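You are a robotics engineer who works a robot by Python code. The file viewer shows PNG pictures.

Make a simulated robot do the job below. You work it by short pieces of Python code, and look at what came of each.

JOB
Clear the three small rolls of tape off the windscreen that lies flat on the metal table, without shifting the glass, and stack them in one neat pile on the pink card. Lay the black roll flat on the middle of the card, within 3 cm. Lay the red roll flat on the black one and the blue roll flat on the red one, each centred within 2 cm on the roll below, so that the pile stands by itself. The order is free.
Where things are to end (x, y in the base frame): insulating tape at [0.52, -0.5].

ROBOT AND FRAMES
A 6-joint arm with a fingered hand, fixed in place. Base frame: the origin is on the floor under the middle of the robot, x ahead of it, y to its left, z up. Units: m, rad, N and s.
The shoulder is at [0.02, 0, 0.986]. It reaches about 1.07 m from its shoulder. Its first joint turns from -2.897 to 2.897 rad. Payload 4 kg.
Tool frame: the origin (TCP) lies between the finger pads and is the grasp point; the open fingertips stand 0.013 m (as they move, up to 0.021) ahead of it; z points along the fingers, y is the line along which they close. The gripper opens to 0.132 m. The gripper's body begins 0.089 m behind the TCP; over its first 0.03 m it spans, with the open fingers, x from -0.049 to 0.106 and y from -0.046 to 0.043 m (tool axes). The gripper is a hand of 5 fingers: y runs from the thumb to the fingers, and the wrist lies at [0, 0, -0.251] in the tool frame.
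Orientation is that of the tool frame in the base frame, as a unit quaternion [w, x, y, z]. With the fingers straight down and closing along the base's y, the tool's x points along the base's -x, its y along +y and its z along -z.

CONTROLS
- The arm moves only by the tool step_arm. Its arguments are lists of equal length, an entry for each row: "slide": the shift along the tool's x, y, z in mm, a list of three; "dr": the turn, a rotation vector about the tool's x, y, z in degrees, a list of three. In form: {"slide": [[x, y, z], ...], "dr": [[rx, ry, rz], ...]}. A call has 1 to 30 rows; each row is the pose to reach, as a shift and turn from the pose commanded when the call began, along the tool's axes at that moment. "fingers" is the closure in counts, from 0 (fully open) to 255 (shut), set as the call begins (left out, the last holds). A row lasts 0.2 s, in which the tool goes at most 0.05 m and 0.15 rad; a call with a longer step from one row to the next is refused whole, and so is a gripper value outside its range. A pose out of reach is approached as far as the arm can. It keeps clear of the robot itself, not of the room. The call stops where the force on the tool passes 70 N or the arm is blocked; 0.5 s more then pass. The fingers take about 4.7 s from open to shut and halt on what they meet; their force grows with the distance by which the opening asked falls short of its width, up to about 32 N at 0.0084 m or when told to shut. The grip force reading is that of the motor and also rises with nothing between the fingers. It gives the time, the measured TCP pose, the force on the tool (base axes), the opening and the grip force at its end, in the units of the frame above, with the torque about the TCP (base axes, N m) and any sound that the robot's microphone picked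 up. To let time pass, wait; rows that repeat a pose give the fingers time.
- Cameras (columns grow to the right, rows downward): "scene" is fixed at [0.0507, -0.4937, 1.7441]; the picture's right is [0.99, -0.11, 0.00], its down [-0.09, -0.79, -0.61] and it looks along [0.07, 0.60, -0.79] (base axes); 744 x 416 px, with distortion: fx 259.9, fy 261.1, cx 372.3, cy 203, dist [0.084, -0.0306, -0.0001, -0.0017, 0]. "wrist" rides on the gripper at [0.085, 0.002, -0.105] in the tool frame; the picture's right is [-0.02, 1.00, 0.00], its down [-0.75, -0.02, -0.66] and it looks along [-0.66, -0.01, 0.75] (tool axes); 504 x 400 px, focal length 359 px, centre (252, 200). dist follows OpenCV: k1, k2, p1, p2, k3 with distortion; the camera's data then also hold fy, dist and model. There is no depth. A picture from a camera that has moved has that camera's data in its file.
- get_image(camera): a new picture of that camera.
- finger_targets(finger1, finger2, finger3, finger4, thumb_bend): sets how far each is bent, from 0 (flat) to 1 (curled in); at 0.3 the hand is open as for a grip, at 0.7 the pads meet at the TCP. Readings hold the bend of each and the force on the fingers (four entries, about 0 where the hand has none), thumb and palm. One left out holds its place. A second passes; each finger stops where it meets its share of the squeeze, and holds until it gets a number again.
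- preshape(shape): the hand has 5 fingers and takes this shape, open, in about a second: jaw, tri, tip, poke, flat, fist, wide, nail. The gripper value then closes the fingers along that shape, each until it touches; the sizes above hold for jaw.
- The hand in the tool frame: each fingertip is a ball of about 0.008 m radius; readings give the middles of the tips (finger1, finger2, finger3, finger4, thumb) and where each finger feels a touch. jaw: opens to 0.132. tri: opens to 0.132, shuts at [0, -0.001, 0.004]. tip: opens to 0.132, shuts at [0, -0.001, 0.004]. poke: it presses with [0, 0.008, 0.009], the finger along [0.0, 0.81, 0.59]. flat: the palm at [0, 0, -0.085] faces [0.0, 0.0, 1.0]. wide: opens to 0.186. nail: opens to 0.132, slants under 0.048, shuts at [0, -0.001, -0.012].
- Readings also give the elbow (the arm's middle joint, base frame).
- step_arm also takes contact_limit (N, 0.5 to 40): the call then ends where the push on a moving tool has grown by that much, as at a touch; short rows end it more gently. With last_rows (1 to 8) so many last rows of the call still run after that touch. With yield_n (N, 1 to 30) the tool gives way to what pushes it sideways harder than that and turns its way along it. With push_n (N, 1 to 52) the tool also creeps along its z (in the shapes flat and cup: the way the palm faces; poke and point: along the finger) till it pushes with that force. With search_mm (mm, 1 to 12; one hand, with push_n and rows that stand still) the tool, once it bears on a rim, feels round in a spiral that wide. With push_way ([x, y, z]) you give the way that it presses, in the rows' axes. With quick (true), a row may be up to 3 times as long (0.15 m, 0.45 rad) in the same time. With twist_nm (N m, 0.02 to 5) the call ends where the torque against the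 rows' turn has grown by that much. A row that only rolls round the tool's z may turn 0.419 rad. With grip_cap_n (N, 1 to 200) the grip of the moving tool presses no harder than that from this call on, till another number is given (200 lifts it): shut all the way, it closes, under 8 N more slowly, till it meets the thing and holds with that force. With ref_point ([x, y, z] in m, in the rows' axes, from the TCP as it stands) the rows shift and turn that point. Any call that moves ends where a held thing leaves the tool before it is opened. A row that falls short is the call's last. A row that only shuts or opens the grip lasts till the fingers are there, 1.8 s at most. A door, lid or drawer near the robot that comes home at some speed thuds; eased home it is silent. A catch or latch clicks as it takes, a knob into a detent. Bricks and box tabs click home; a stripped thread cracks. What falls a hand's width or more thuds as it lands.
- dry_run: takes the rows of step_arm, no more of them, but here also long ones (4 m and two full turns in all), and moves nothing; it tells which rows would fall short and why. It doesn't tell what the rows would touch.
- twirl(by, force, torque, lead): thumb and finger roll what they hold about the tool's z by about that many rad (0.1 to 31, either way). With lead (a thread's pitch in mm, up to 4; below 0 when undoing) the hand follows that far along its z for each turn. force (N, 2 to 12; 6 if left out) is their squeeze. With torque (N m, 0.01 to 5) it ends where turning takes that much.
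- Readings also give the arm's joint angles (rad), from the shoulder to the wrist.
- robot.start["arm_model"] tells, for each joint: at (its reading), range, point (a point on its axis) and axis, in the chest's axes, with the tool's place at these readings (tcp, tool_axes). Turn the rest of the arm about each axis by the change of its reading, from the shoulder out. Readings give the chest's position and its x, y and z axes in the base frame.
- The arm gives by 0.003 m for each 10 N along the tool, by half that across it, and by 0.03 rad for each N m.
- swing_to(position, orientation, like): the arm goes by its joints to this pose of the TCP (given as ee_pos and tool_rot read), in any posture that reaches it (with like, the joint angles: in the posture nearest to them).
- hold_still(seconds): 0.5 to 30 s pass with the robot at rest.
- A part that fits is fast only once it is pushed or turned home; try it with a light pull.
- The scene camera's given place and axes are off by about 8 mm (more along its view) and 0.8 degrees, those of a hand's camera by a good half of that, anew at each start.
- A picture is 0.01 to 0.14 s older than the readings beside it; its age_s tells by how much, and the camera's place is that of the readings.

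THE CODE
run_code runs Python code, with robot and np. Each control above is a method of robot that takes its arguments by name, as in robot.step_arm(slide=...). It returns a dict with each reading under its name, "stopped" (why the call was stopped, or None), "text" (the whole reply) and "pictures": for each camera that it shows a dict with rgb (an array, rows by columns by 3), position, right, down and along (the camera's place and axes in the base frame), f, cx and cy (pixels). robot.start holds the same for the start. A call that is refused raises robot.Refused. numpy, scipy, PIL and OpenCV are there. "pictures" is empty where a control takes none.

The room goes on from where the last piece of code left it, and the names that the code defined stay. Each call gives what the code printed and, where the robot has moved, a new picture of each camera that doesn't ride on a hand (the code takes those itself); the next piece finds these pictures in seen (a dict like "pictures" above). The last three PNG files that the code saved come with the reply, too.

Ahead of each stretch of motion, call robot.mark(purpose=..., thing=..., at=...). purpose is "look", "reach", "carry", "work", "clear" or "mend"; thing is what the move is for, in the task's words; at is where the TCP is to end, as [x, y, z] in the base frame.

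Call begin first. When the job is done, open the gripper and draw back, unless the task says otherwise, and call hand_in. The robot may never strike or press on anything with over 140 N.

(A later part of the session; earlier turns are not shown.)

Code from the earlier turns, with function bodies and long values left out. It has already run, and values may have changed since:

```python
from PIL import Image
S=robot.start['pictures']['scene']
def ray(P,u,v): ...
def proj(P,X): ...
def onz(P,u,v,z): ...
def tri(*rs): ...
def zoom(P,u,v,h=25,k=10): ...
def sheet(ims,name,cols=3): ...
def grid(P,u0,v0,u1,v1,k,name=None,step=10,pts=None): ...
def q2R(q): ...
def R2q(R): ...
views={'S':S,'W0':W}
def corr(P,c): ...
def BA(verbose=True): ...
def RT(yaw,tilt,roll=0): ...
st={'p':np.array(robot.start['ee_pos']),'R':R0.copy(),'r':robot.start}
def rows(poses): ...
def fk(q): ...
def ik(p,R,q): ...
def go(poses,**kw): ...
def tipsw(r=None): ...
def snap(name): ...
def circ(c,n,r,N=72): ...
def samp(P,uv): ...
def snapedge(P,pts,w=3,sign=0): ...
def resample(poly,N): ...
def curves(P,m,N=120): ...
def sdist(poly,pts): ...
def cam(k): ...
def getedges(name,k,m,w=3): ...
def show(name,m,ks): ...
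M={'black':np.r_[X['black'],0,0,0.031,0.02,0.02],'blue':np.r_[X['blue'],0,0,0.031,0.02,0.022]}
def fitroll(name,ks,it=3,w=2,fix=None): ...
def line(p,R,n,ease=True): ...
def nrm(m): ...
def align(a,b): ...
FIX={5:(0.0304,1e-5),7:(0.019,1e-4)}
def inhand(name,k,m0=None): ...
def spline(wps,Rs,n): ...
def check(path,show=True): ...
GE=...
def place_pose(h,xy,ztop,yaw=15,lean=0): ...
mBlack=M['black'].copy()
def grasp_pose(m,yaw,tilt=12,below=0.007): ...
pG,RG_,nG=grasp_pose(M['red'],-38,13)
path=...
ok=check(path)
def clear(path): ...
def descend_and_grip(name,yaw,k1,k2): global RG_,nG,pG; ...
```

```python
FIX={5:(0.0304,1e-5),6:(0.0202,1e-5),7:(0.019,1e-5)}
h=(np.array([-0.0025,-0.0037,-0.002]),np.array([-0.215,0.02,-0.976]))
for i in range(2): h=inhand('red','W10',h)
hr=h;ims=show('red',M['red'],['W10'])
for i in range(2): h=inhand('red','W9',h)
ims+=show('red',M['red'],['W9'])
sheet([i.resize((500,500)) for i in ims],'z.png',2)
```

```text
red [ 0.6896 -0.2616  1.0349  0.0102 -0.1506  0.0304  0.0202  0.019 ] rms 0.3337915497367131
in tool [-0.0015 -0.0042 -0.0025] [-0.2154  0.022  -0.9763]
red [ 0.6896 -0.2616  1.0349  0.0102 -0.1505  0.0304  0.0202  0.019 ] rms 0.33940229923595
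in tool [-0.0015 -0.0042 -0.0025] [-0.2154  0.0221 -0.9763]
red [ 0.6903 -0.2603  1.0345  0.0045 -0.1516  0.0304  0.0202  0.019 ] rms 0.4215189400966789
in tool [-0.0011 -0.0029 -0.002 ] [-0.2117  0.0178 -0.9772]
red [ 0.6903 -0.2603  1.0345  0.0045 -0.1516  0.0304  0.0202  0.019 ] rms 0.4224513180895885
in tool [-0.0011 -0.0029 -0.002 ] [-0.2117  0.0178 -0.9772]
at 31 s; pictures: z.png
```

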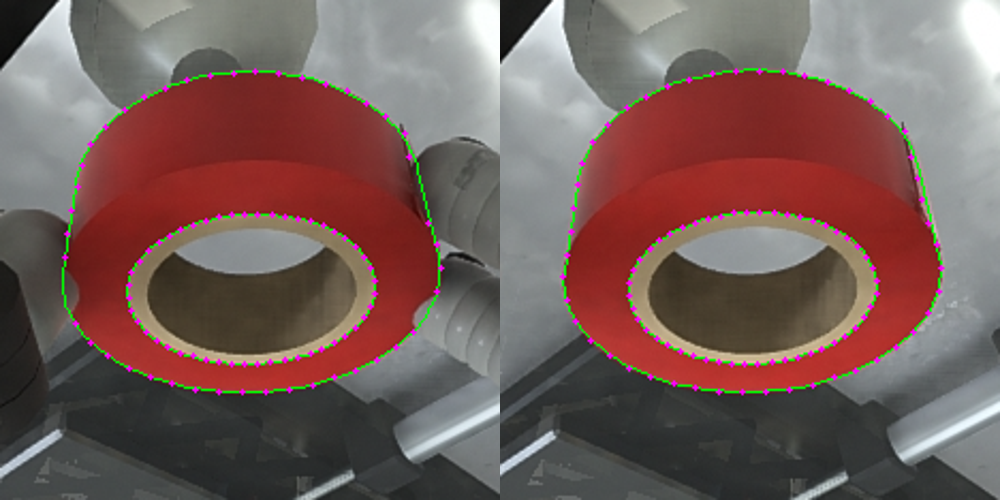

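```python
pP,RP=place_pose(hr,mBlack[:2],mBlack[2]+0.019)
path=spline([st['p']+nG*0.022,[0.65,-0.315,1.073],[0.56,-0.41,1.072],[0.492,-0.488,1.045],[0.487,-0.503,0.985],pP+[-0.002,0,0.014]],[st['R'],RT(-31,10,6),RT(-15,12,2),RT(0,12,1.3),RT(10,12,1.3),RP],23)
print(clear(path))
if check(path,False) and clear(path).min()>0.014:
    robot.mark(purpose='carry',thing='red roll of tape',at=pP.round(3).tolist())
    r=go(path);snap('W11');hr=inhand('red','W11',hr)
    P=cam('W11');s,c=curves(P,mBlack);grid(P,130,30,380,260,4,'z.png',step=50,pts=resample(s,80))
```

```text
[0.044 0.045 0.047 0.047 0.043 0.04  0.041 0.043 0.043 0.037 0.038 0.047
 0.051 0.048 0.038 0.025 0.024 0.026 0.026 0.024 0.021 0.02  0.019]
every row is in reach
clock: 35.8
ee_pos: [0.5089, -0.4958, 0.9021]
tool_rot: [0.105, -0.131, 0.986, 0.022]
contact_force: [1.0, 0.4, -0.4]
ft_torque: [0.03, 0.01, 0.04]
finger_gap: 0.0525
gripper_force: 10.0
shape: tri
bend: [0.25, 0.57, 0.55, 0.25, 0.52]
finger forces: [0.0, 4.0, 5.2, 0.0, 9.2, 0.1]
fingertips: [[0.035, 0.0785, 0.003], [0.0129, 0.0288, 0.005], [-0.0122, 0.0317, 0.0048], [-0.0349, 0.0787, 0.0036], [-0.0004, -0.0404, 0.0035]]
touch: [-, [0.0095, 0.0249, 0.0057], [-0.011, 0.0255, 0.0055], -, [-0.0009, -0.0323, 0.0037]]
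joint angles: [0.908, 0.777, 0.0, 1.299, -0.365, 0.967, -2.428]
elbow: [0.2324, -0.2752, 1.28]
joints allow a turn about the tool's z of: [5.411, -0.524]
chest position: [0.0008, -0.0002, 0.9851]
chest axes: [[1.0, 0.0, 0.0], [0.0, 1.0, 0.0], [0.0, 0.0, 1.0]]
cmd [ 0.509  -0.4966  0.9021] meas rot [ 15.036  -12.2771   0.93  ]
red [ 0.5128 -0.5     0.9055  0.0095  0.0118  0.0304  0.0202  0.019 ] rms 0.5043709385983081
in tool [-0.0033 -0.0051 -0.0028] [-0.2245  0.0247 -0.9741]
at 36 s; pictures: scene, w.png, z.png
```

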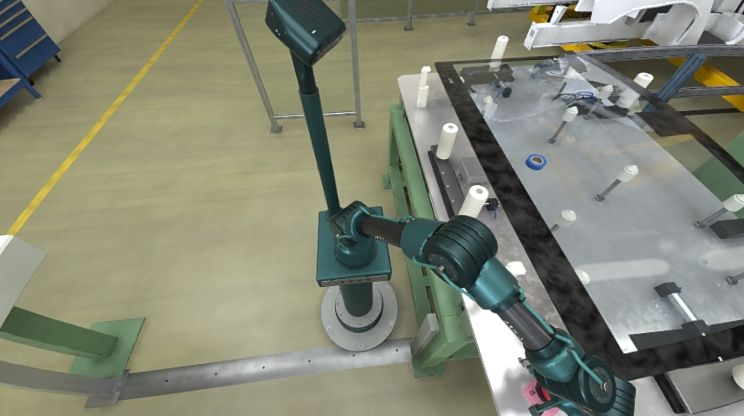

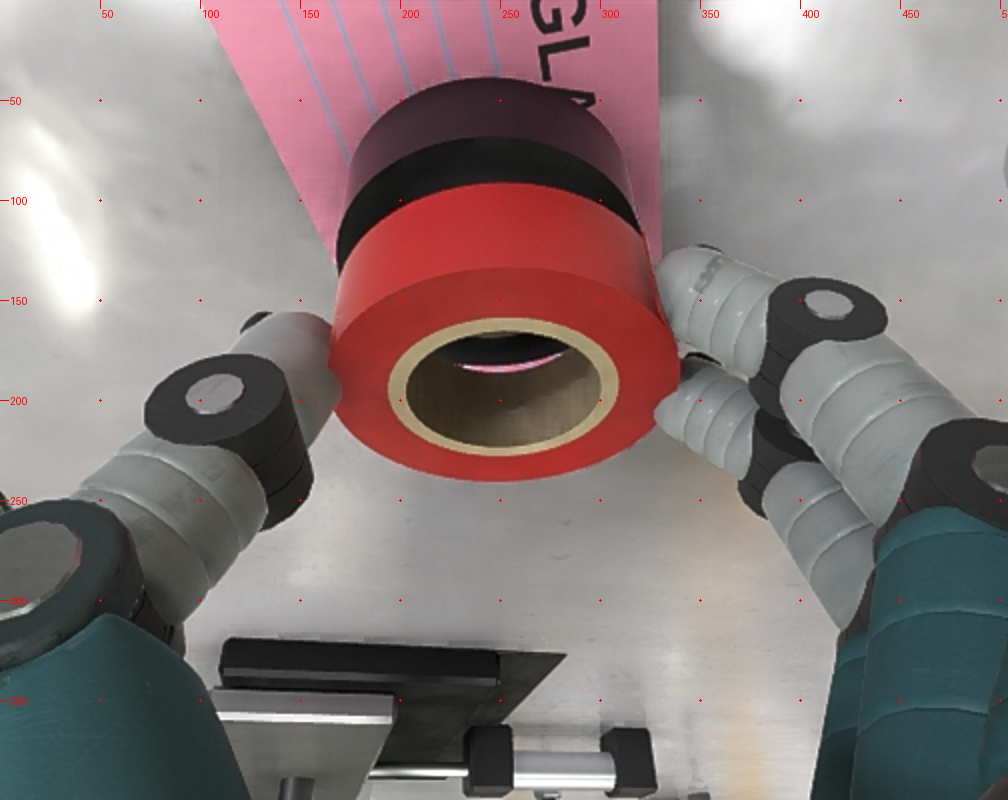

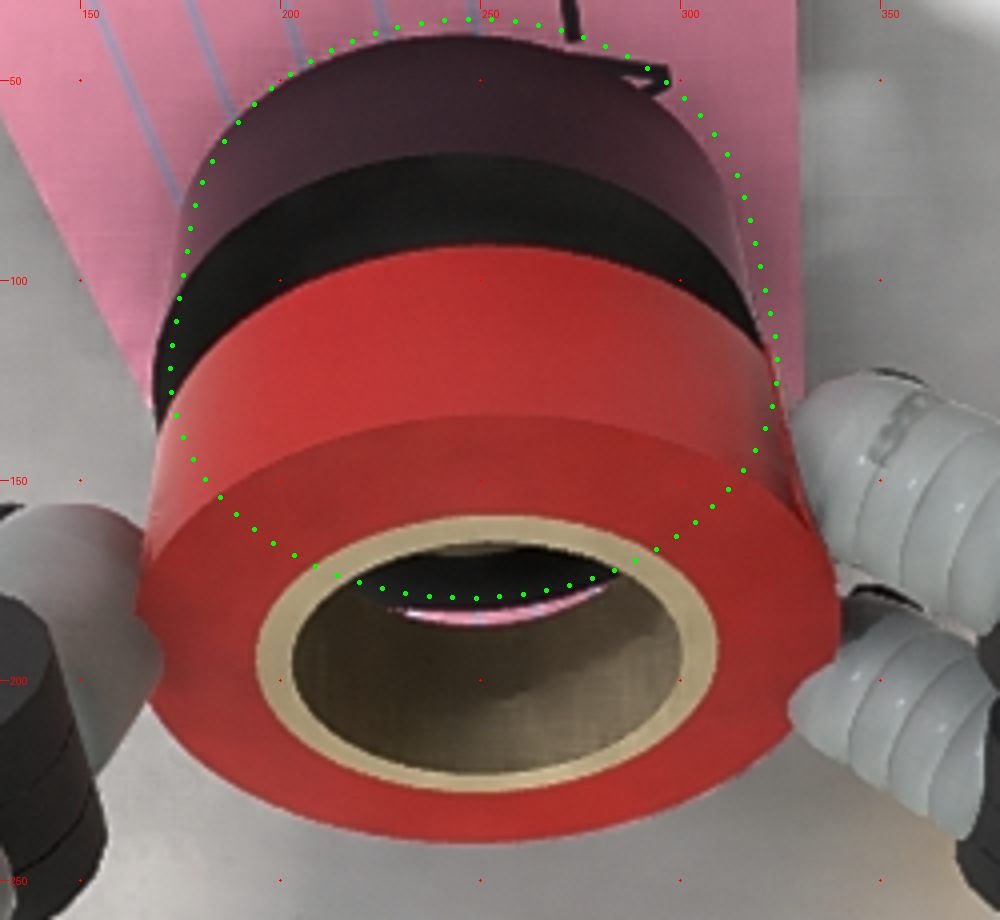

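```python
pP=st['p']+np.array([0.0017,-0.0016,-0.013]);RP=st['R']
r=go([(pP+[0,0,d/1000],RP) for d in (9,5.5,3.5,2,1,0,-1,-2,-3,-4)],contact_limit=2.5)
snap('W12')
```

```text
clock: 37.9
ee_pos: [0.5105, -0.498, 0.8896]
tool_rot: [0.106, -0.131, 0.985, 0.023]
contact_force: [-0.1, 0.9, 0.8]
ft_torque: [-0.01, -0.02, 0.0]
finger_gap: 0.0525
gripper_force: 9.4
shape: tri
bend: [0.25, 0.57, 0.55, 0.25, 0.52]
finger forces: [0.1, 4.0, 5.5, 0.1, 9.4, 0.0]
fingertips: [[0.035, 0.0785, 0.003], [0.0129, 0.0288, 0.005], [-0.0122, 0.0317, 0.0048], [-0.0349, 0.0787, 0.0036], [-0.0004, -0.0404, 0.0035]]
touch: [-, [0.009, 0.0246, 0.0058], [-0.0118, 0.026, 0.0049], -, [-0.001, -0.0335, 0.0025]]
joint angles: [0.909, 0.798, 0.0, 1.293, -0.363, 0.953, -2.438]
elbow: [0.2381, -0.2805, 1.2737]
joints allow a turn about the tool's z of: [5.411, -0.524]
chest position: [0.0008, -0.0002, 0.9851]
chest axes: [[1.0, 0.0, 0.0], [0.0, 1.0, 0.0], [0.0, 0.0, 1.0]]
stopped in row 8: the force on the tool changed by as much as was asked; the commanded pose now lies on the row's line, as far along as the tool got
cmd [ 0.5105 -0.498   0.8896] meas rot [ 15.0391 -12.4172   1.0299]
at 38 s; pictures: scene, w.png
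```

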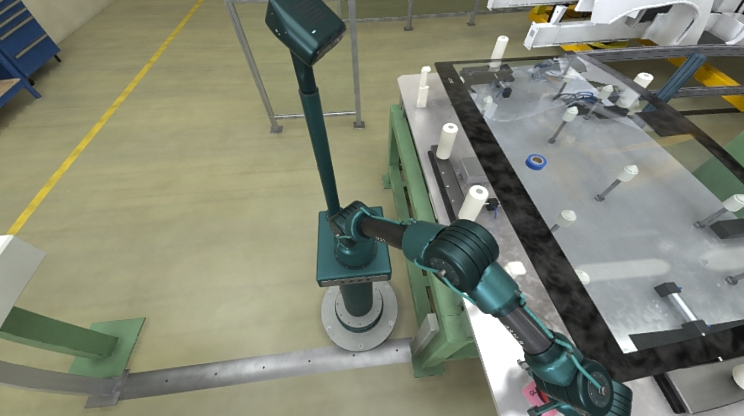

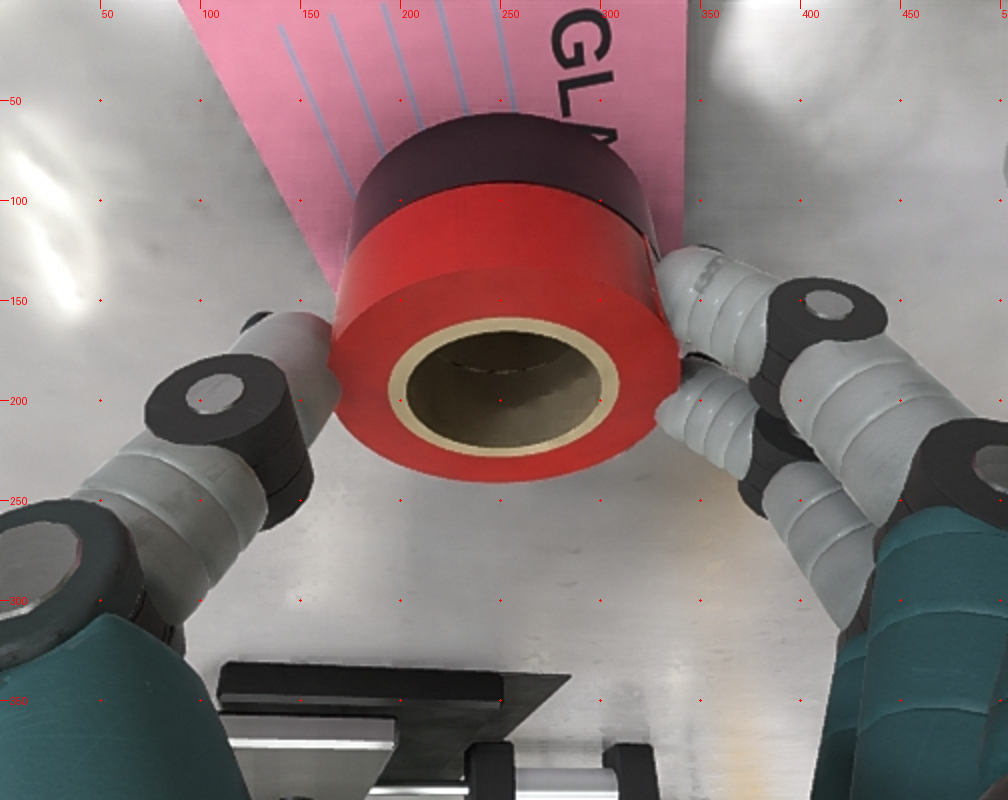

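```python
pR,RR=st['p'].copy(),st['R'].copy()
robot.mark(purpose='clear',thing='red roll of tape',at=[0.486,-0.504,0.99])
r=go([(st['p'],st['R'])],fingers=85)
snap('W13');h=inhand('red','W13',hr);h=inhand('red','W13',h);mRed=M['red'].copy()
grid(views['W13'],0,0,504,400,1,'a.png',step=100)
M['blue']=np.array([0.696,0.1485,1.075,0,-0.04,0.0304,0.0202,0.019])
pG,RG_,nG=grasp_pose(M['blue'],0,12)
path=spline([st['p']+[-0.004,0,0.028],[0.486,-0.504,0.99],[0.492,-0.485,1.05],[0.55,-0.385,1.09],[0.63,-0.17,1.12],[0.682,0.06,1.128],pG+nG*0.035],[st['R'],RT(10,12,1.3),RT(1,12,1.3),RT(-4,12,1.3),RT(-3,12,1.5),RT(-1,12,3),RG_],30)
print(clear(path))
if check(path) and clear(path).min()>0.014 and np.linalg.norm(mRed[:2]-mBlack[:2])<0.005:
    robot.mark(purpose='reach',thing='blue roll of tape',at=pG.round(3).tolist())
    r=go(path);snap('W14');fitroll('blue',['W14'],it=6,w=3,fix=FIX);fitroll('blue',['W14'],it=4,fix=FIX);sheet(show('blue',M['blue'],['W14','S']),'z.png',2)
```

```text
clock: 39.8
ee_pos: [0.5106, -0.498, 0.8894]
tool_rot: [0.106, -0.131, 0.985, 0.023]
contact_force: [0.4, 0.2, -0.1]
mean force: [-0.08, -0.01, 0.14]
ft_torque: [0.04, 0.0, -0.01]
finger_gap: 0.0883
gripper_force: 0.0
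shape: tri
bend: [0.02, 0.43, 0.43, 0.02, 0.43]
finger forces: [0.0, 0.1, 0.0, 0.0, 0.0, 0.0]
fingertips: [[0.0357, 0.1013, -0.0109], [0.0113, 0.0519, 0.0059], [-0.0125, 0.0521, 0.005], [-0.0352, 0.1011, -0.0113], [0.0004, -0.0535, 0.003]]
joint angles: [0.909, 0.798, 0.0, 1.293, -0.363, 0.953, -2.44]
elbow: [0.2381, -0.2805, 1.2737]
joints allow a turn about the tool's z of: [5.411, -0.524]
chest position: [0.0008, -0.0002, 0.9851]
chest axes: [[1.0, 0.0, 0.0], [0.0, 1.0, 0.0], [0.0, 0.0, 1.0]]
cmd [ 0.5105 -0.498   0.8896] meas rot [ 15.0391 -12.4172   1.0299]
red [ 0.5134 -0.5029  0.8933  0.003   0.0061  0.0304  0.0202  0.019 ] rms 0.3517338225781052
in tool [-0.0022 -0.0054 -0.0036] [-0.2194  0.0227 -0.9754]
red [ 0.5134 -0.5029  0.8933  0.003   0.0061  0.0304  0.0202  0.019 ] rms 0.351762408981424
in tool [-0.0022 -0.0054 -0.0036] [-0.2194  0.0226 -0.9754]
[0.021 0.02  0.019 0.019 0.021 0.024 0.025 0.038 0.053 0.06  0.06  0.058
 0.06  0.063 0.066 0.07  0.075 0.086 0.112 0.144 0.176 0.208 0.237 0.262
 0.284 0.301 0.315 0.325 0.332 0.334]
[[ 0.51  -0.498  0.892  0.002 -0.362  0.952 -2.439  0.007  0.   ]
 [ 0.509 -0.498  0.899  0.007 -0.368  0.964 -2.433  0.012  0.   ]
 [ 0.508 -0.498  0.91   0.012 -0.381  0.985 -2.421  0.02   0.   ]
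 [ 0.505 -0.498  0.926  0.016 -0.399  1.012 -2.404  0.028  0.   ]
 [ 0.498 -0.5    0.945  0.021 -0.42   1.047 -2.374  0.034  0.   ]
 [ 0.49  -0.503  0.968  0.025 -0.446  1.088 -2.323  0.052  0.   ]
 [ 0.486 -0.504  0.995  0.027 -0.486  1.135 -2.238  0.085  0.   ]
 [ 0.488 -0.496  1.029  0.035 -0.519  1.179 -2.101  0.137  0.   ]
 [ 0.494 -0.481  1.054  0.03  -0.527  1.204 -1.997  0.104  0.   ]
 [ 0.508 -0.455  1.07   0.034 -0.504  1.21  -1.931  0.066  0.   ]
 [ 0.531 -0.419  1.082  0.044 -0.461  1.209 -1.872  0.072  0.   ]
 [ 0.552 -0.381  1.091  0.044 -0.421  1.206 -1.827  0.073  0.   ]
 [ 0.569 -0.343  1.099  0.042 -0.387  1.205 -1.79   0.07   0.   ]
 [ 0.585 -0.303  1.106  0.044 -0.352  1.204 -1.752  0.075  0.   ]
 [ 0.601 -0.261  1.112  0.045 -0.316  1.205 -1.712  0.078  0.   ]
 [ 0.615 -0.219  1.116  0.045 -0.28   1.206 -1.672  0.079  0.   ]
 [ 0.628 -0.177  1.12   0.044 -0.243  1.208 -1.633  0.079  0.   ]
 [ 0.639 -0.136  1.122  0.043 -0.21   1.21  -1.594  0.077  0.   ]
 [ 0.65  -0.095  1.124  0.042 -0.185  1.217 -1.551  0.073  0.   ]
 [ 0.659 -0.057  1.126  0.04  -0.167  1.225 -1.508  0.068  0.   ]
 [ 0.667 -0.02   1.127  0.038 -0.152  1.235 -1.467  0.062  0.   ]
 [ 0.674  0.014  1.128  0.035 -0.138  1.246 -1.429  0.057  0.   ]
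 [ 0.679  0.045  1.128  0.031 -0.125  1.257 -1.396  0.05   0.   ]
 [ 0.684  0.072  1.127  0.028 -0.111  1.266 -1.369  0.044  0.   ]
 [ 0.688  0.095  1.123  0.024 -0.095  1.266 -1.35   0.038  0.   ]
 [ 0.691  0.115  1.118  0.02  -0.081  1.262 -1.335  0.031  0.   ]
 [ 0.693  0.13   1.113  0.016 -0.07   1.257 -1.323  0.024  0.   ]
 [ 0.694  0.141  1.11   0.012 -0.063  1.254 -1.314  0.017  0.   ]
 [ 0.695  0.148  1.108  0.007 -0.059  1.252 -1.309  0.01   0.   ]
 [ 0.695  0.15   1.107  0.002 -0.057  1.251 -1.307  0.003  0.   ]]
every row is in reach
clock: 46.2
ee_pos: [0.6938, 0.1507, 1.1079]
tool_rot: [0.102, 0.0, 0.994, 0.031]
contact_force: [-0.1, 0.4, 1.5]
ft_torque: [0.01, -0.02, -0.01]
finger_gap: 0.0884
gripper_force: 0.0
shape: tri
bend: [0.02, 0.43, 0.43, 0.02, 0.43]
finger forces: [0.0, 0.0, 0.0, 0.0, 0.1, 0.0]
fingertips: [[0.035, 0.1016, -0.0099], [0.0113, 0.0519, 0.0059], [-0.0125, 0.0521, 0.005], [-0.0349, 0.1008, -0.0099], [0.0004, -0.0535, 0.003]]
joint angles: [-0.206, 0.564, 0.0, 1.105, -0.056, 1.257, -1.307]
elbow: [0.2905, 0.0563, 1.3477]
joints allow a turn about the tool's z of: [4.189, -1.745]
chest position: [0.0008, -0.0002, 0.9851]
chest axes: [[1.0, 0.0, 0.0], [0.0, 1.0, 0.0], [0.0, 0.0, 1.0]]
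cmd [0.6952 0.1501 1.1071] meas rot [ -0.3703 -11.7065   3.6106]
blue [ 0.696   0.1483  1.0737  0.0036 -0.0484  0.0304  0.0202  0.019 ] rms 0.41035150609294446
blue [ 0.696   0.1483  1.0737  0.0036 -0.0484  0.0304  0.0202  0.019 ] rms 0.3512663451552298
at 46 s; pictures: scene, a.png, w.png, z.png
```

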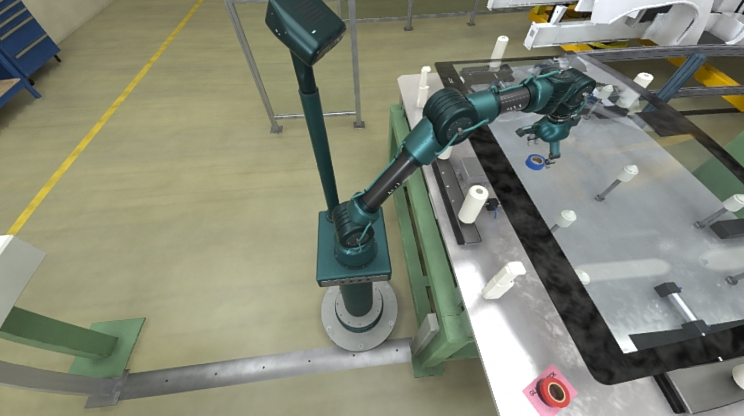

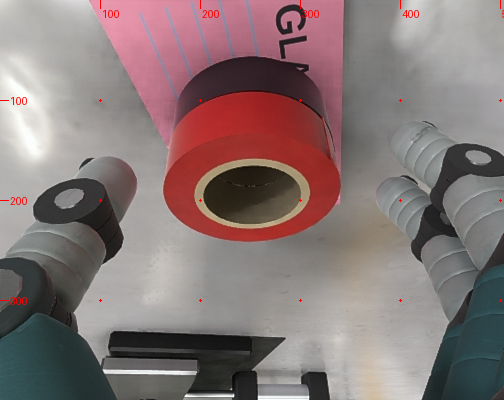

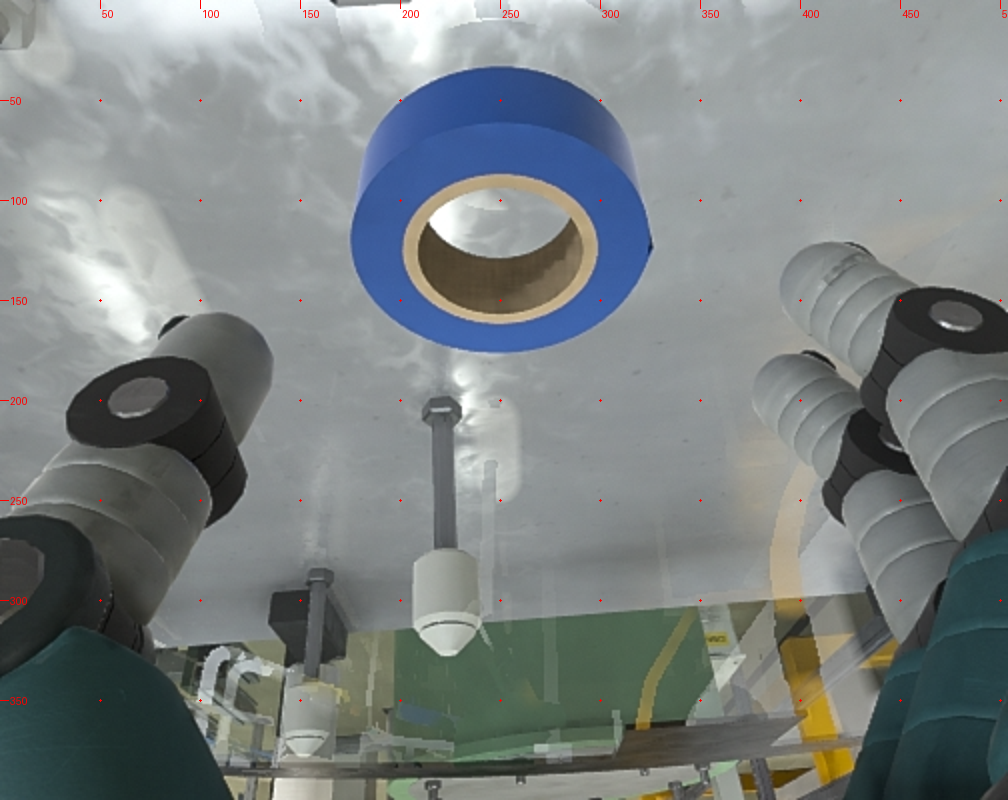

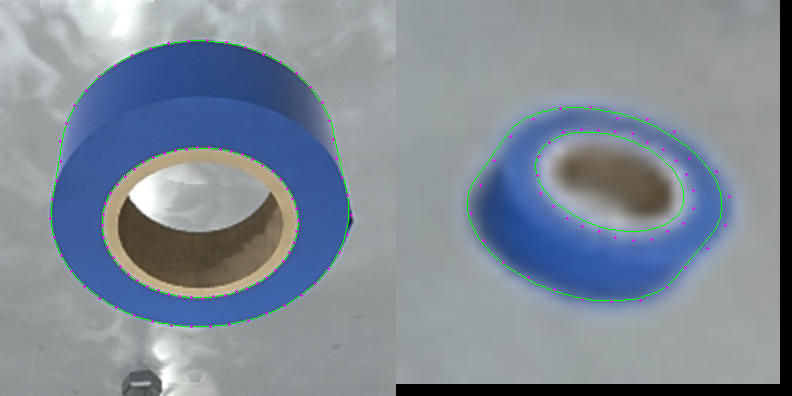

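```python
h=descend_and_grip('blue',0,'W15','W16')
if 'W16' in views:
    h=(np.array([-0.002,-0.004,-0.0025]),np.array([-0.212,0.022,-0.977]))
    for i in range(3): h=inhand('blue','W16',h)
    hbl=h;sheet([i.resize((500,500)) for i in show('blue',M['blue'],['W16'])],'z.png',1)
```

```text
clock: 48.2
ee_pos: [0.6934, 0.1505, 1.0723]
tool_rot: [0.104, 0.001, 0.994, 0.035]
contact_force: [-0.1, 0.6, -0.6]
ft_torque: [0.0, 0.01, 0.0]
finger_gap: 0.0884
gripper_force: 0.0
shape: tri
bend: [0.02, 0.43, 0.43, 0.02, 0.43]
finger forces: [0.0, 0.1, 0.0, 0.1, 0.0, 0.0]
fingertips: [[0.035, 0.1016, -0.0099], [0.0113, 0.0519, 0.0059], [-0.0125, 0.0521, 0.005], [-0.0349, 0.1008, -0.0099], [0.0004, -0.0535, 0.003]]
joint angles: [-0.202, 0.565, 0.0, 1.203, -0.066, 1.155, -1.304]
elbow: [0.2925, 0.056, 1.3497]
joints allow a turn about the tool's z of: [4.189, -1.571]
chest position: [0.0008, -0.0002, 0.9851]
chest axes: [[1.0, 0.0, 0.0], [0.0, 1.0, 0.0], [0.0, 0.0, 1.0]]
cmd [0.6952 0.1513 1.071 ] meas rot [ -0.5427 -11.927    4.0899]
blue [ 0.6968  0.1484  1.0735  0.0023 -0.0472  0.0304  0.0202  0.019 ] rms 0.33920517964336444
in tool [-0.0036 -0.002  -0.0006] [-0.2091  0.0226 -0.9776]
tips below top [ 0.0032 -0.0083 -0.0024  0.0179 -0.0054]
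at 48 s; pictures: scene, w.png
```

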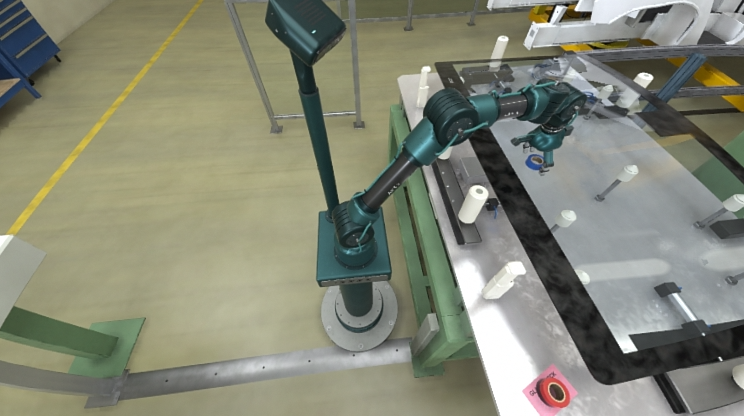

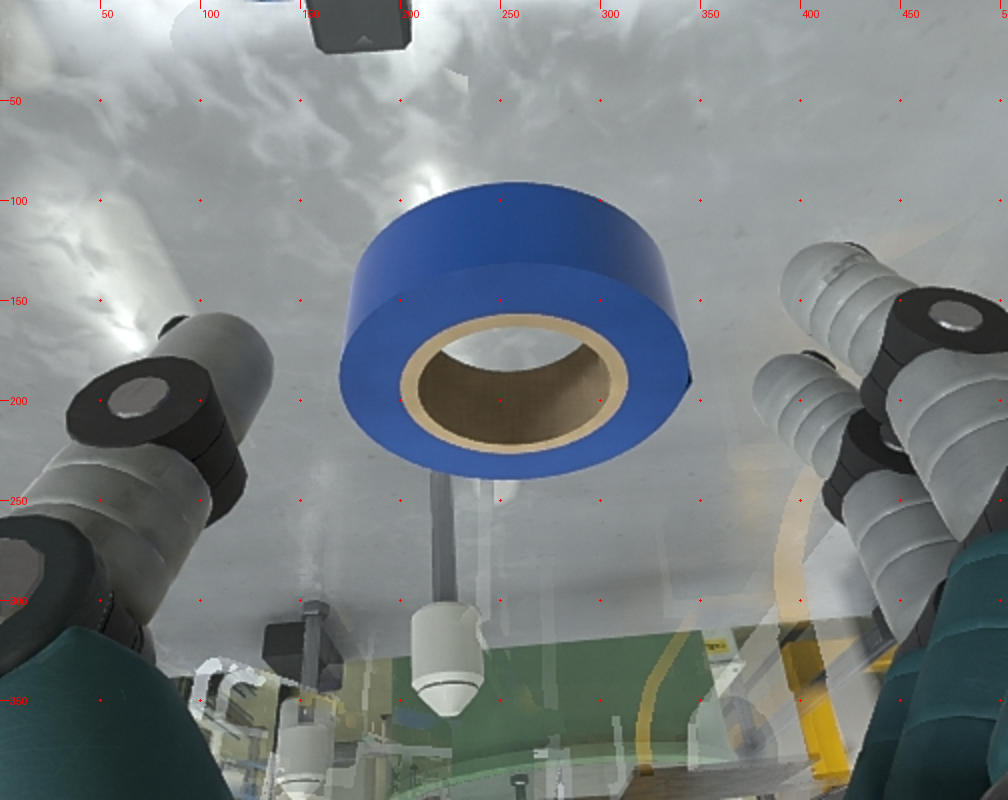

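```python
p=st['p']+np.array([0.0018,0.001,-0.0017])
r=go([(p,st['R'])]*11,fingers=255,grip_cap_n=10);snap('W16')
h=(np.array([-0.002,-0.004,-0.0025]),np.array([-0.212,0.022,-0.977]))
for i in range(3): h=inhand('blue','W16',h)
hbl=h;print((tipsw()-M['blue'][:3])@nG)
```

```text
clock: 50.9
ee_pos: [0.6948, 0.1515, 1.0702]
tool_rot: [0.104, 0.001, 0.994, 0.035]
contact_force: [0.2, 0.0, -0.3]
mean force: [-0.12, 0.08, 0.1]
ft_torque: [0.0, 0.0, 0.01]
finger_gap: 0.0527
gripper_force: 9.7
shape: tri
bend: [0.13, 0.57, 0.56, 0.13, 0.51]
finger forces: [0.0, 4.7, 4.6, 0.1, 9.2, 0.0]
fingertips: [[0.0348, 0.0904, -0.0021], [0.012, 0.0303, 0.0052], [-0.012, 0.0322, 0.0047], [-0.0351, 0.0909, -0.0026], [-0.0002, -0.041, 0.003]]
touch: [-, [0.0099, 0.0239, 0.0066], [-0.0104, 0.0265, 0.0037], -, [-0.0026, -0.0342, 0.0041]]
joint angles: [-0.204, 0.569, 0.0, 1.199, -0.065, 1.154, -1.302]
elbow: [0.2932, 0.0578, 1.3466]
joints allow a turn about the tool's z of: [4.189, -1.571]
chest position: [0.0008, -0.0002, 0.9851]
chest axes: [[1.0, 0.0, 0.0], [0.0, 1.0, 0.0], [0.0, 0.0, 1.0]]
cmd [0.697  0.1523 1.0693] meas rot [ -0.5427 -11.927    4.0899]
blue [ 0.6977  0.1475  1.075   0.0054 -0.0442  0.0304  0.0202  0.019 ] rms 0.34400186756688467
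in tool [-0.0039 -0.0037 -0.0043] [-0.2121  0.0256 -0.9769]
blue [ 0.6977  0.1475  1.075   0.0054 -0.0441  0.0304  0.0202  0.019 ] rms 0.35614785524120635
in tool [-0.0039 -0.0037 -0.0043] [-0.2121  0.0257 -0.9769]
blue [ 0.6977  0.1475  1.075   0.0054 -0.0441  0.0304  0.0202  0.019 ] rms 0.3561458974848838
in tool [-0.0039 -0.0037 -0.0043] [-0.2121  0.0257 -0.9769]
[-0.0083 -0.0119 -0.0064  0.0069 -0.0088]
at 51 s; pictures: scene, w.png
```

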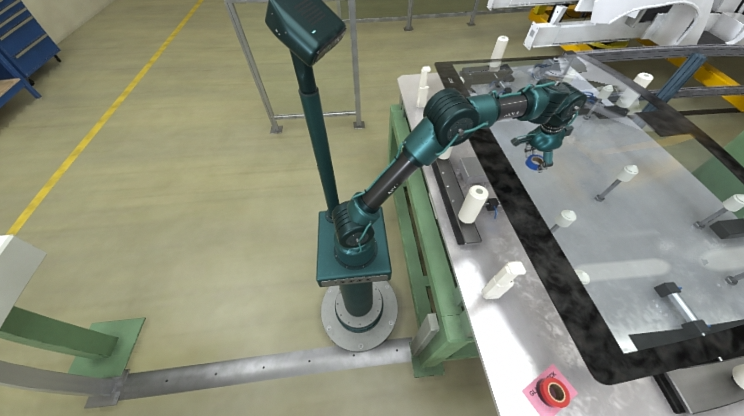

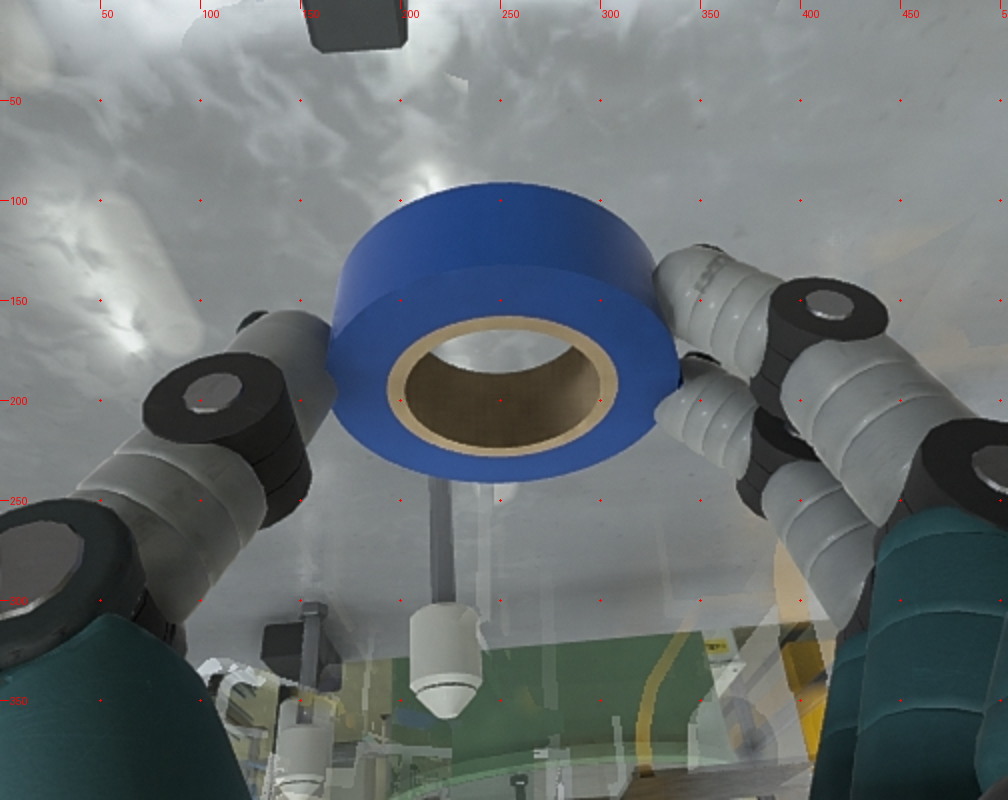

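```python
pP,RP=pR+np.array([0,0.0003,0.019]),RR
path=spline([st['p']+nG*0.022,[0.684,0.07,1.122],[0.63,-0.17,1.117],[0.55,-0.385,1.088],[0.492,-0.485,1.05],[0.487,-0.503,0.995],pP+[-0.002,0,0.013]],[st['R'],RT(-1,12,3),RT(-3,12,1.5),RT(-4,12,1.3),RT(1,12,1.3),RT(10,12,1.3),RP],30)
print(clear(path),np.linalg.norm(np.diff([p for p,R in path],axis=0),axis=1).max())
if check(path,False) and clear(path).min()>0.013:
    robot.mark(purpose='carry',thing='blue roll of tape',at=pP.round(3).tolist())
    r=go(path);snap('W17');hbl=inhand('blue','W17',hbl);hbl=inhand('blue','W17',hbl)
    P=cam('W17');s,c=curves(P,mRed);grid(P,130,10,380,260,4,'z.png',step=50,pts=resample(s,80));print(mRed)
```

```text
[0.332 0.333 0.333 0.33  0.315 0.29  0.261 0.232 0.2   0.167 0.132 0.1
 0.077 0.07  0.066 0.062 0.06  0.056 0.057 0.059 0.059 0.052 0.038 0.025
 0.023 0.023 0.021 0.018 0.016 0.016] 0.04457107542552539
every row is in reach
clock: 57.3
ee_pos: [0.5095, -0.4983, 0.9219]
tool_rot: [0.107, -0.131, 0.985, 0.025]
contact_force: [-0.6, -0.7, 0.0]
ft_torque: [-0.01, 0.0, 0.0]
finger_gap: 0.0524
gripper_force: 9.8
shape: tri
bend: [0.16, 0.57, 0.56, 0.27, 0.52]
finger forces: [0.1, 4.8, 5.6, 0.0, 9.7, 0.1]
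fingertips: [[0.0353, 0.0884, 0.0004], [0.012, 0.0306, 0.0065], [-0.012, 0.0322, 0.0047], [-0.0357, 0.0771, 0.0041], [-0.0002, -0.041, 0.003]]
touch: [-, [0.0099, 0.0245, 0.0055], [-0.0106, 0.0258, 0.0051], -, [-0.0019, -0.0337, 0.0035]]
joint angles: [0.918, 0.766, 0.0, 1.262, -0.405, 1.012, -2.396]
elbow: [0.2295, -0.2721, 1.2852]
joints allow a turn about the tool's z of: [5.411, -0.524]
chest position: [0.0008, -0.0002, 0.9851]
chest axes: [[1.0, 0.0, 0.0], [0.0, 1.0, 0.0], [0.0, 0.0, 1.0]]
cmd [ 0.5085 -0.4977  0.9216] meas rot [ 15.014  -12.5597   1.2462]
blue [ 0.5122 -0.5018  0.926  -0.0139  0.0111  0.0304  0.0202  0.019 ] rms 0.35723048530166623
in tool [-0.0025 -0.004  -0.0037] [-0.2071  0.0356 -0.9777]
blue [ 0.5122 -0.5018  0.926  -0.0139  0.0111  0.0304  0.0202  0.019 ] rms 0.35478912666464535
in tool [-0.0025 -0.004  -0.0037] [-0.2071  0.0356 -0.9777]
[ 0.5134 -0.5029  0.8933  0.003   0.0061  0.0304  0.0202  0.019 ]
at 57 s; pictures: scene, w.png, z.png
```

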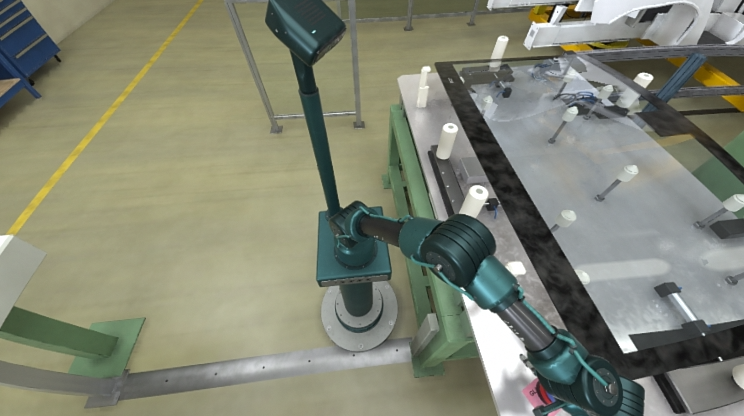

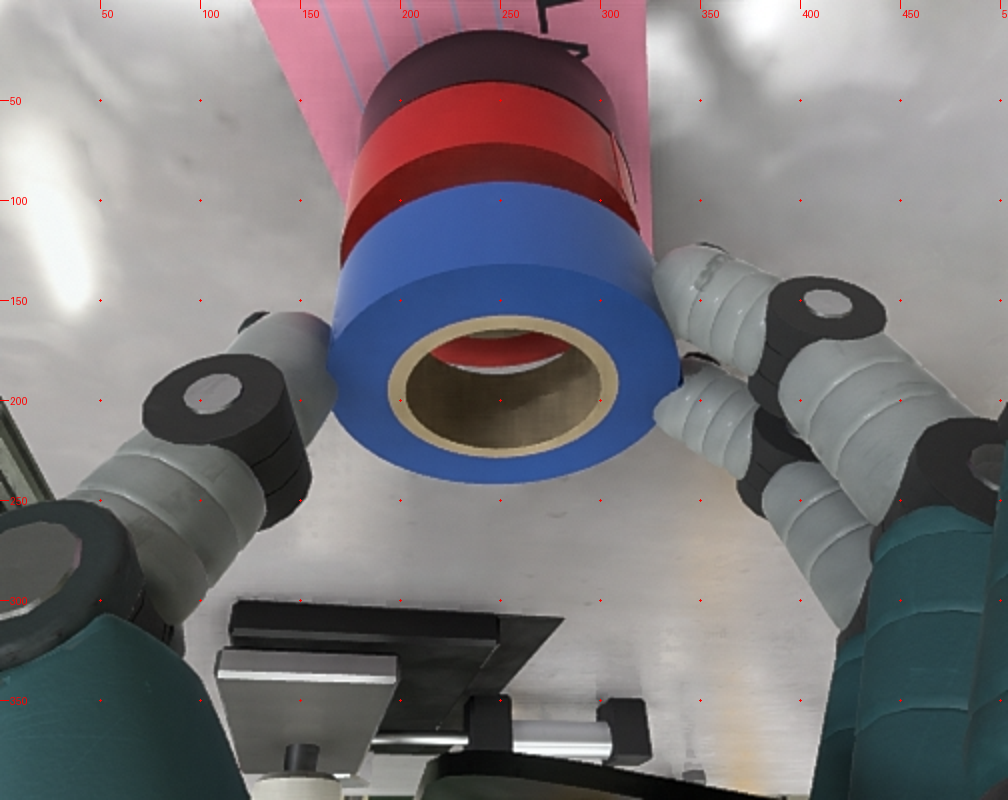

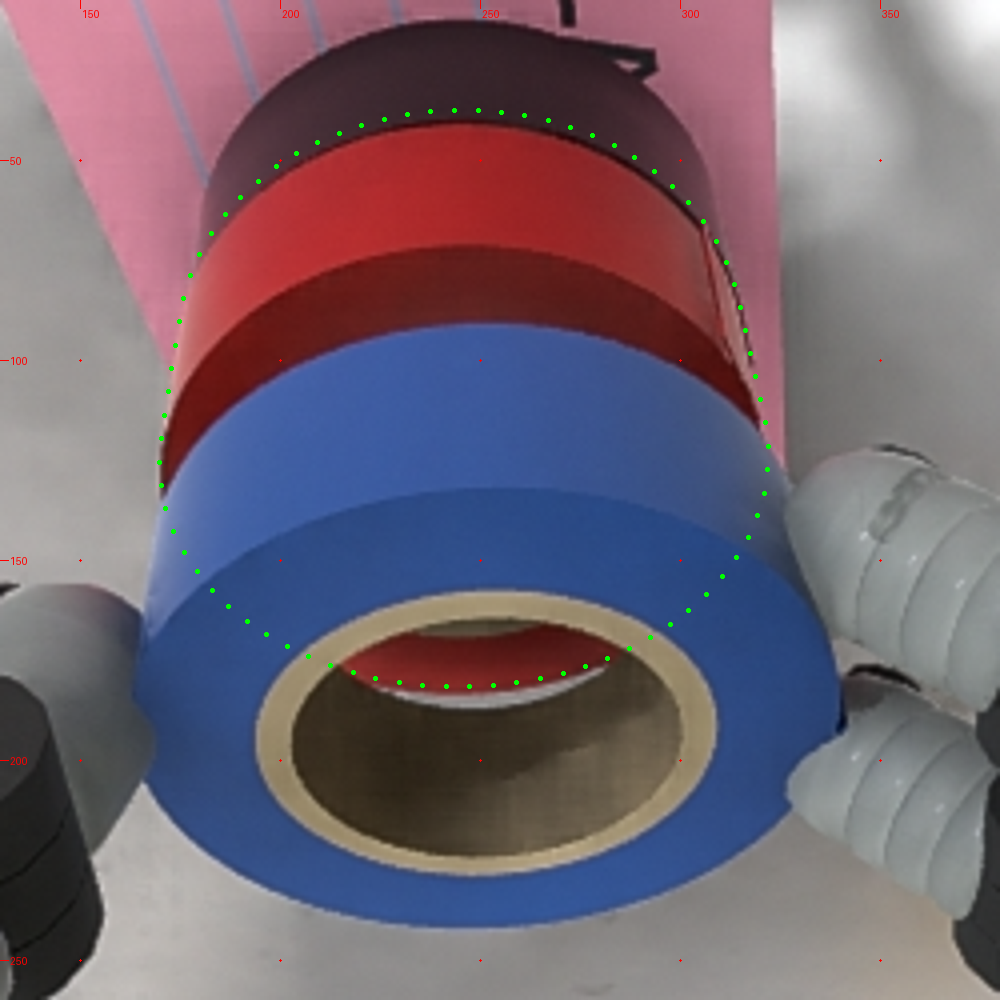

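```python
pP=st['p']+np.array([0.0015,-0.0003,-0.0133]);RP=st['R']
r=go([(pP+[0,0,d/1000],RP) for d in (9,5.5,3.5,2,1,0,-1,-2,-3,-4)],contact_limit=2.5)
snap('W18')
```

```text
clock: 59.6
ee_pos: [0.5115, -0.4981, 0.9076]
tool_rot: [0.107, -0.13, 0.985, 0.025]
contact_force: [0.0, 0.2, 1.3]
ft_torque: [0.03, 0.02, -0.02]
finger_gap: 0.0524
gripper_force: 9.8
shape: tri
bend: [0.15, 0.57, 0.56, 0.27, 0.52]
finger forces: [0.0, 4.8, 5.5, 0.1, 9.9, 0.1]
fingertips: [[0.0353, 0.0875, -0.0013], [0.012, 0.0306, 0.0065], [-0.012, 0.0322, 0.0047], [-0.0357, 0.0771, 0.0041], [-0.0002, -0.041, 0.003]]
touch: [-, [0.0101, 0.0236, 0.0053], [-0.0104, 0.0249, 0.0051], -, [-0.0022, -0.0333, 0.0029]]
joint angles: [0.915, 0.78, 0.0, 1.272, -0.389, 0.988, -2.41]
elbow: [0.2324, -0.2735, 1.28]
joints allow a turn about the tool's z of: [5.411, -0.524]
chest position: [0.0008, -0.0002, 0.9851]
chest axes: [[1.0, 0.0, 0.0], [0.0, 1.0, 0.0], [0.0, 0.0, 1.0]]
stopped in row 9: the force on the tool changed by as much as was asked; the commanded pose now lies on the row's line, as far along as the tool got
cmd [ 0.5115 -0.4981  0.9076] meas rot [ 14.8983 -12.5601   1.2591]
at 60 s; pictures: scene, w.png
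```

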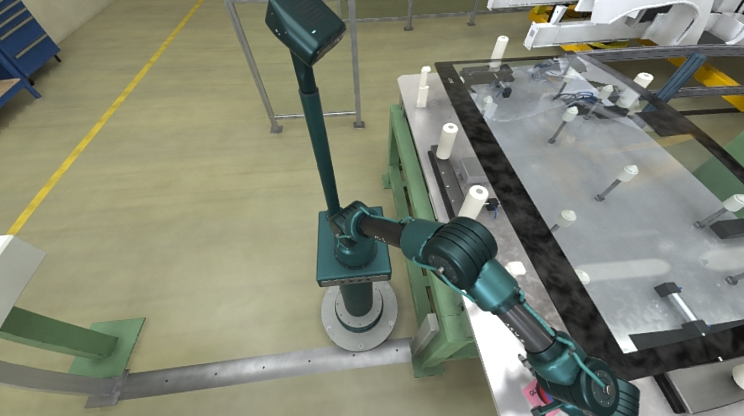

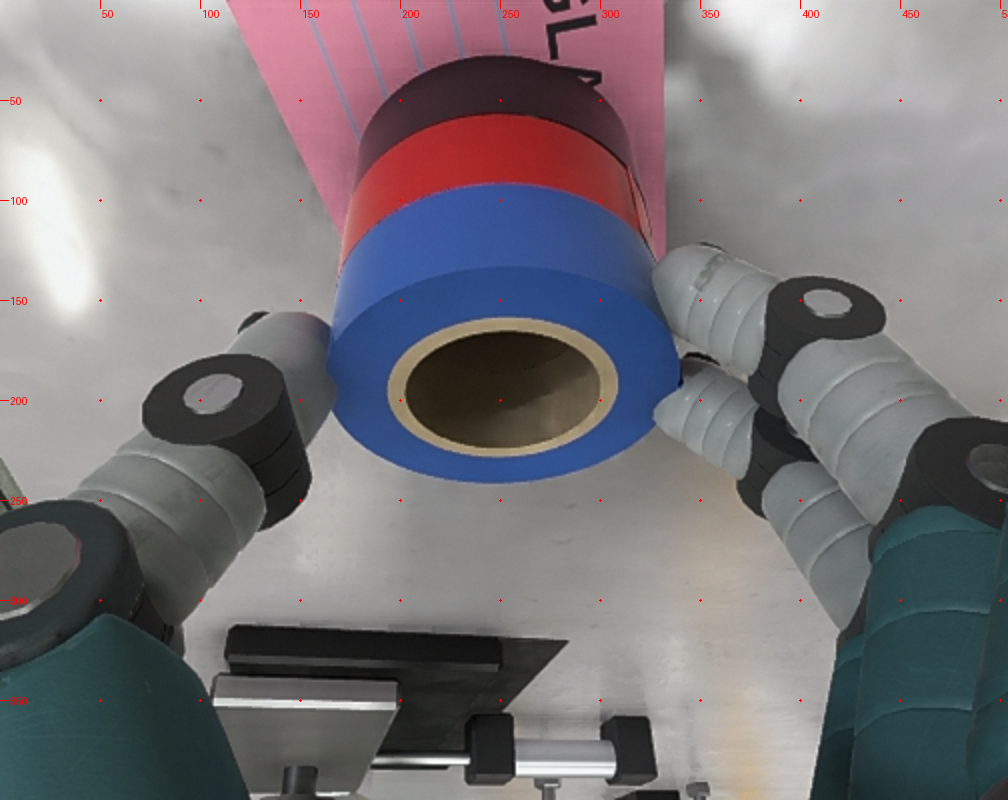

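```python
robot.mark(purpose='clear',thing='blue roll of tape',at=[0.51,-0.39,1.13])
r=go([(st['p'],st['R'])],fingers=85)
snap('W19');h=inhand('blue','W19',hbl);h=inhand('blue','W19',h)
path=spline([st['p']+[-0.005,0,0.028],[0.485,-0.504,1.0],[0.488,-0.485,1.06],[0.51,-0.39,1.13]],[st['R'],RT(10,12,1.3),RT(0,12,1.3),RT(-20,13,0)],15)
print(clear(path))
if check(path,False) and clear(path).min()>0.012:
    r=go(path,fingers=0)
```

```text
clock: 61.6
ee_pos: [0.5098, -0.4977, 0.9076]
tool_rot: [0.108, -0.13, 0.985, 0.024]
contact_force: [0.4, -0.2, 0.0]
mean force: [-0.06, -0.14, 0.22]
ft_torque: [0.0, 0.03, -0.01]
finger_gap: 0.0883
gripper_force: 0.1
shape: tri
bend: [0.03, 0.43, 0.43, 0.02, 0.43]
finger forces: [0.0, 0.0, 0.1, 0.0, 0.0, 0.0]
fingertips: [[0.0352, 0.1004, -0.0108], [0.0127, 0.0521, 0.0052], [-0.0111, 0.0518, 0.0048], [-0.0346, 0.1017, -0.01], [0.0001, -0.0548, 0.0023]]
joint angles: [0.915, 0.778, 0.0, 1.278, -0.387, 0.986, -2.414]
elbow: [0.2346, -0.2779, 1.2816]
joints allow a turn about the tool's z of: [5.411, -0.524]
chest position: [0.0008, -0.0002, 0.9851]
chest axes: [[1.0, 0.0, 0.0], [0.0, 1.0, 0.0], [0.0, 0.0, 1.0]]
cmd [ 0.5115 -0.4981  0.9076] meas rot [ 14.9117 -12.6585   1.1283]
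blue [ 0.5128 -0.5013  0.9114  0.0036  0.0068  0.0304  0.0202  0.019 ] rms 0.34644671726181275
in tool [-0.0028 -0.0042 -0.0034] [-0.2242  0.0249 -0.9742]
blue [ 0.5128 -0.5013  0.9114  0.0031  0.007   0.0304  0.0202  0.019 ] rms 0.35269975791875546
in tool [-0.0028 -0.0042 -0.0033] [-0.2238  0.0251 -0.9743]
[0.016 0.015 0.015 0.017 0.021 0.028 0.042 0.057 0.073 0.085 0.092 0.096
 0.097 0.097 0.097]
every row is in reach
clock: 65.1
ee_pos: [0.5079, -0.39, 1.1313]
tool_rot: [0.11, 0.17, 0.979, -0.019]
contact_force: [0.1, 0.3, -0.5]
ft_torque: [-0.01, 0.01, 0.01]
finger_gap: 0.132
gripper_force: 0.0
shape: tri
bend: [0.01, 0.3, 0.3, 0.02, 0.26]
finger forces: [0.1, 0.1, 0.1, 0.1, 0.0, 0.1]
fingertips: [[0.0353, 0.1032, -0.0116], [0.0114, 0.0743, 0.0049], [-0.011, 0.0753, 0.0061], [-0.0348, 0.1012, -0.0121], [-0.0006, -0.0778, 0.0045]]
joint angles: [0.738, 0.401, 0.0, 1.318, -0.237, 1.206, -1.733]
elbow: [0.1789, -0.1451, 1.391]
joints allow a turn about the tool's z of: [4.712, -1.222]
chest position: [0.0008, -0.0002, 0.9851]
chest axes: [[1.0, 0.0, 0.0], [0.0, 1.0, 0.0], [0.0, 0.0, 1.0]]
cmd [ 0.51 -0.39  1.13] meas rot [-19.7033 -12.8197   0.0116]
at 65 s; pictures: scene, w.png
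```

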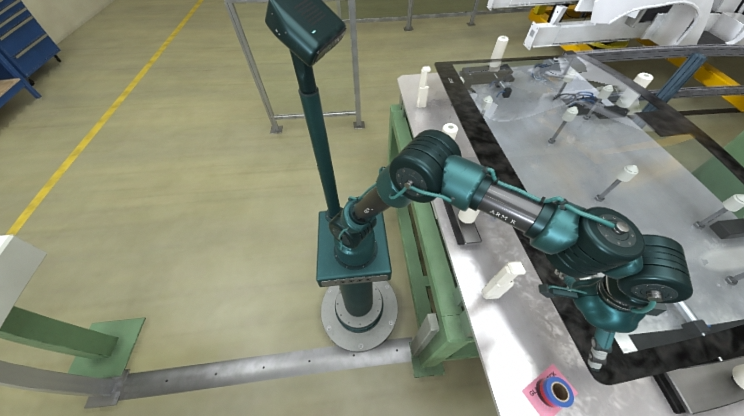

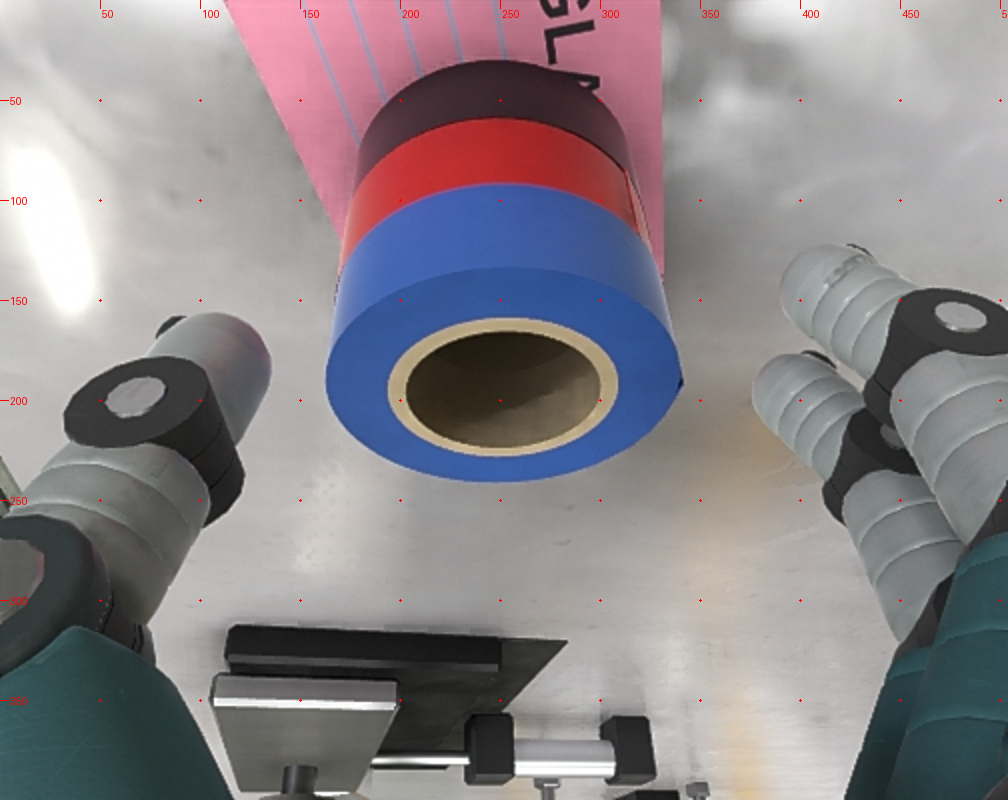

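```python
E=robot.get_image(camera='scene')['pictures']['scene'];views['SE']=E
sheet([grid(S,500,320,660,416,4,step=40),grid(E,500,320,660,416,4,step=40)],'a.png',2)
Image.fromarray(np.clip(np.abs(E['rgb'].astype(int)-S['rgb'].astype(int))*3,0,255).astype(np.uint8)[:,380:]).resize((728,832)).save('b.png')
print('black',mBlack[:3],'red',mRed[:3],'blue',M['blue'][:3])
P=cam('SE');pts=np.r_[tuple(resample(curves(P,m_)[0],30) for m_ in (mBlack,M['blue']))]
grid(E,515,355,590,416,10,'c.png',step=100,pts=pts)
```

```text
black [ 0.513  -0.5005  0.8718] red [ 0.5134 -0.5029  0.8933] blue [ 0.5128 -0.5013  0.9114]
at 65 s; pictures: a.png, b.png, c.png
```

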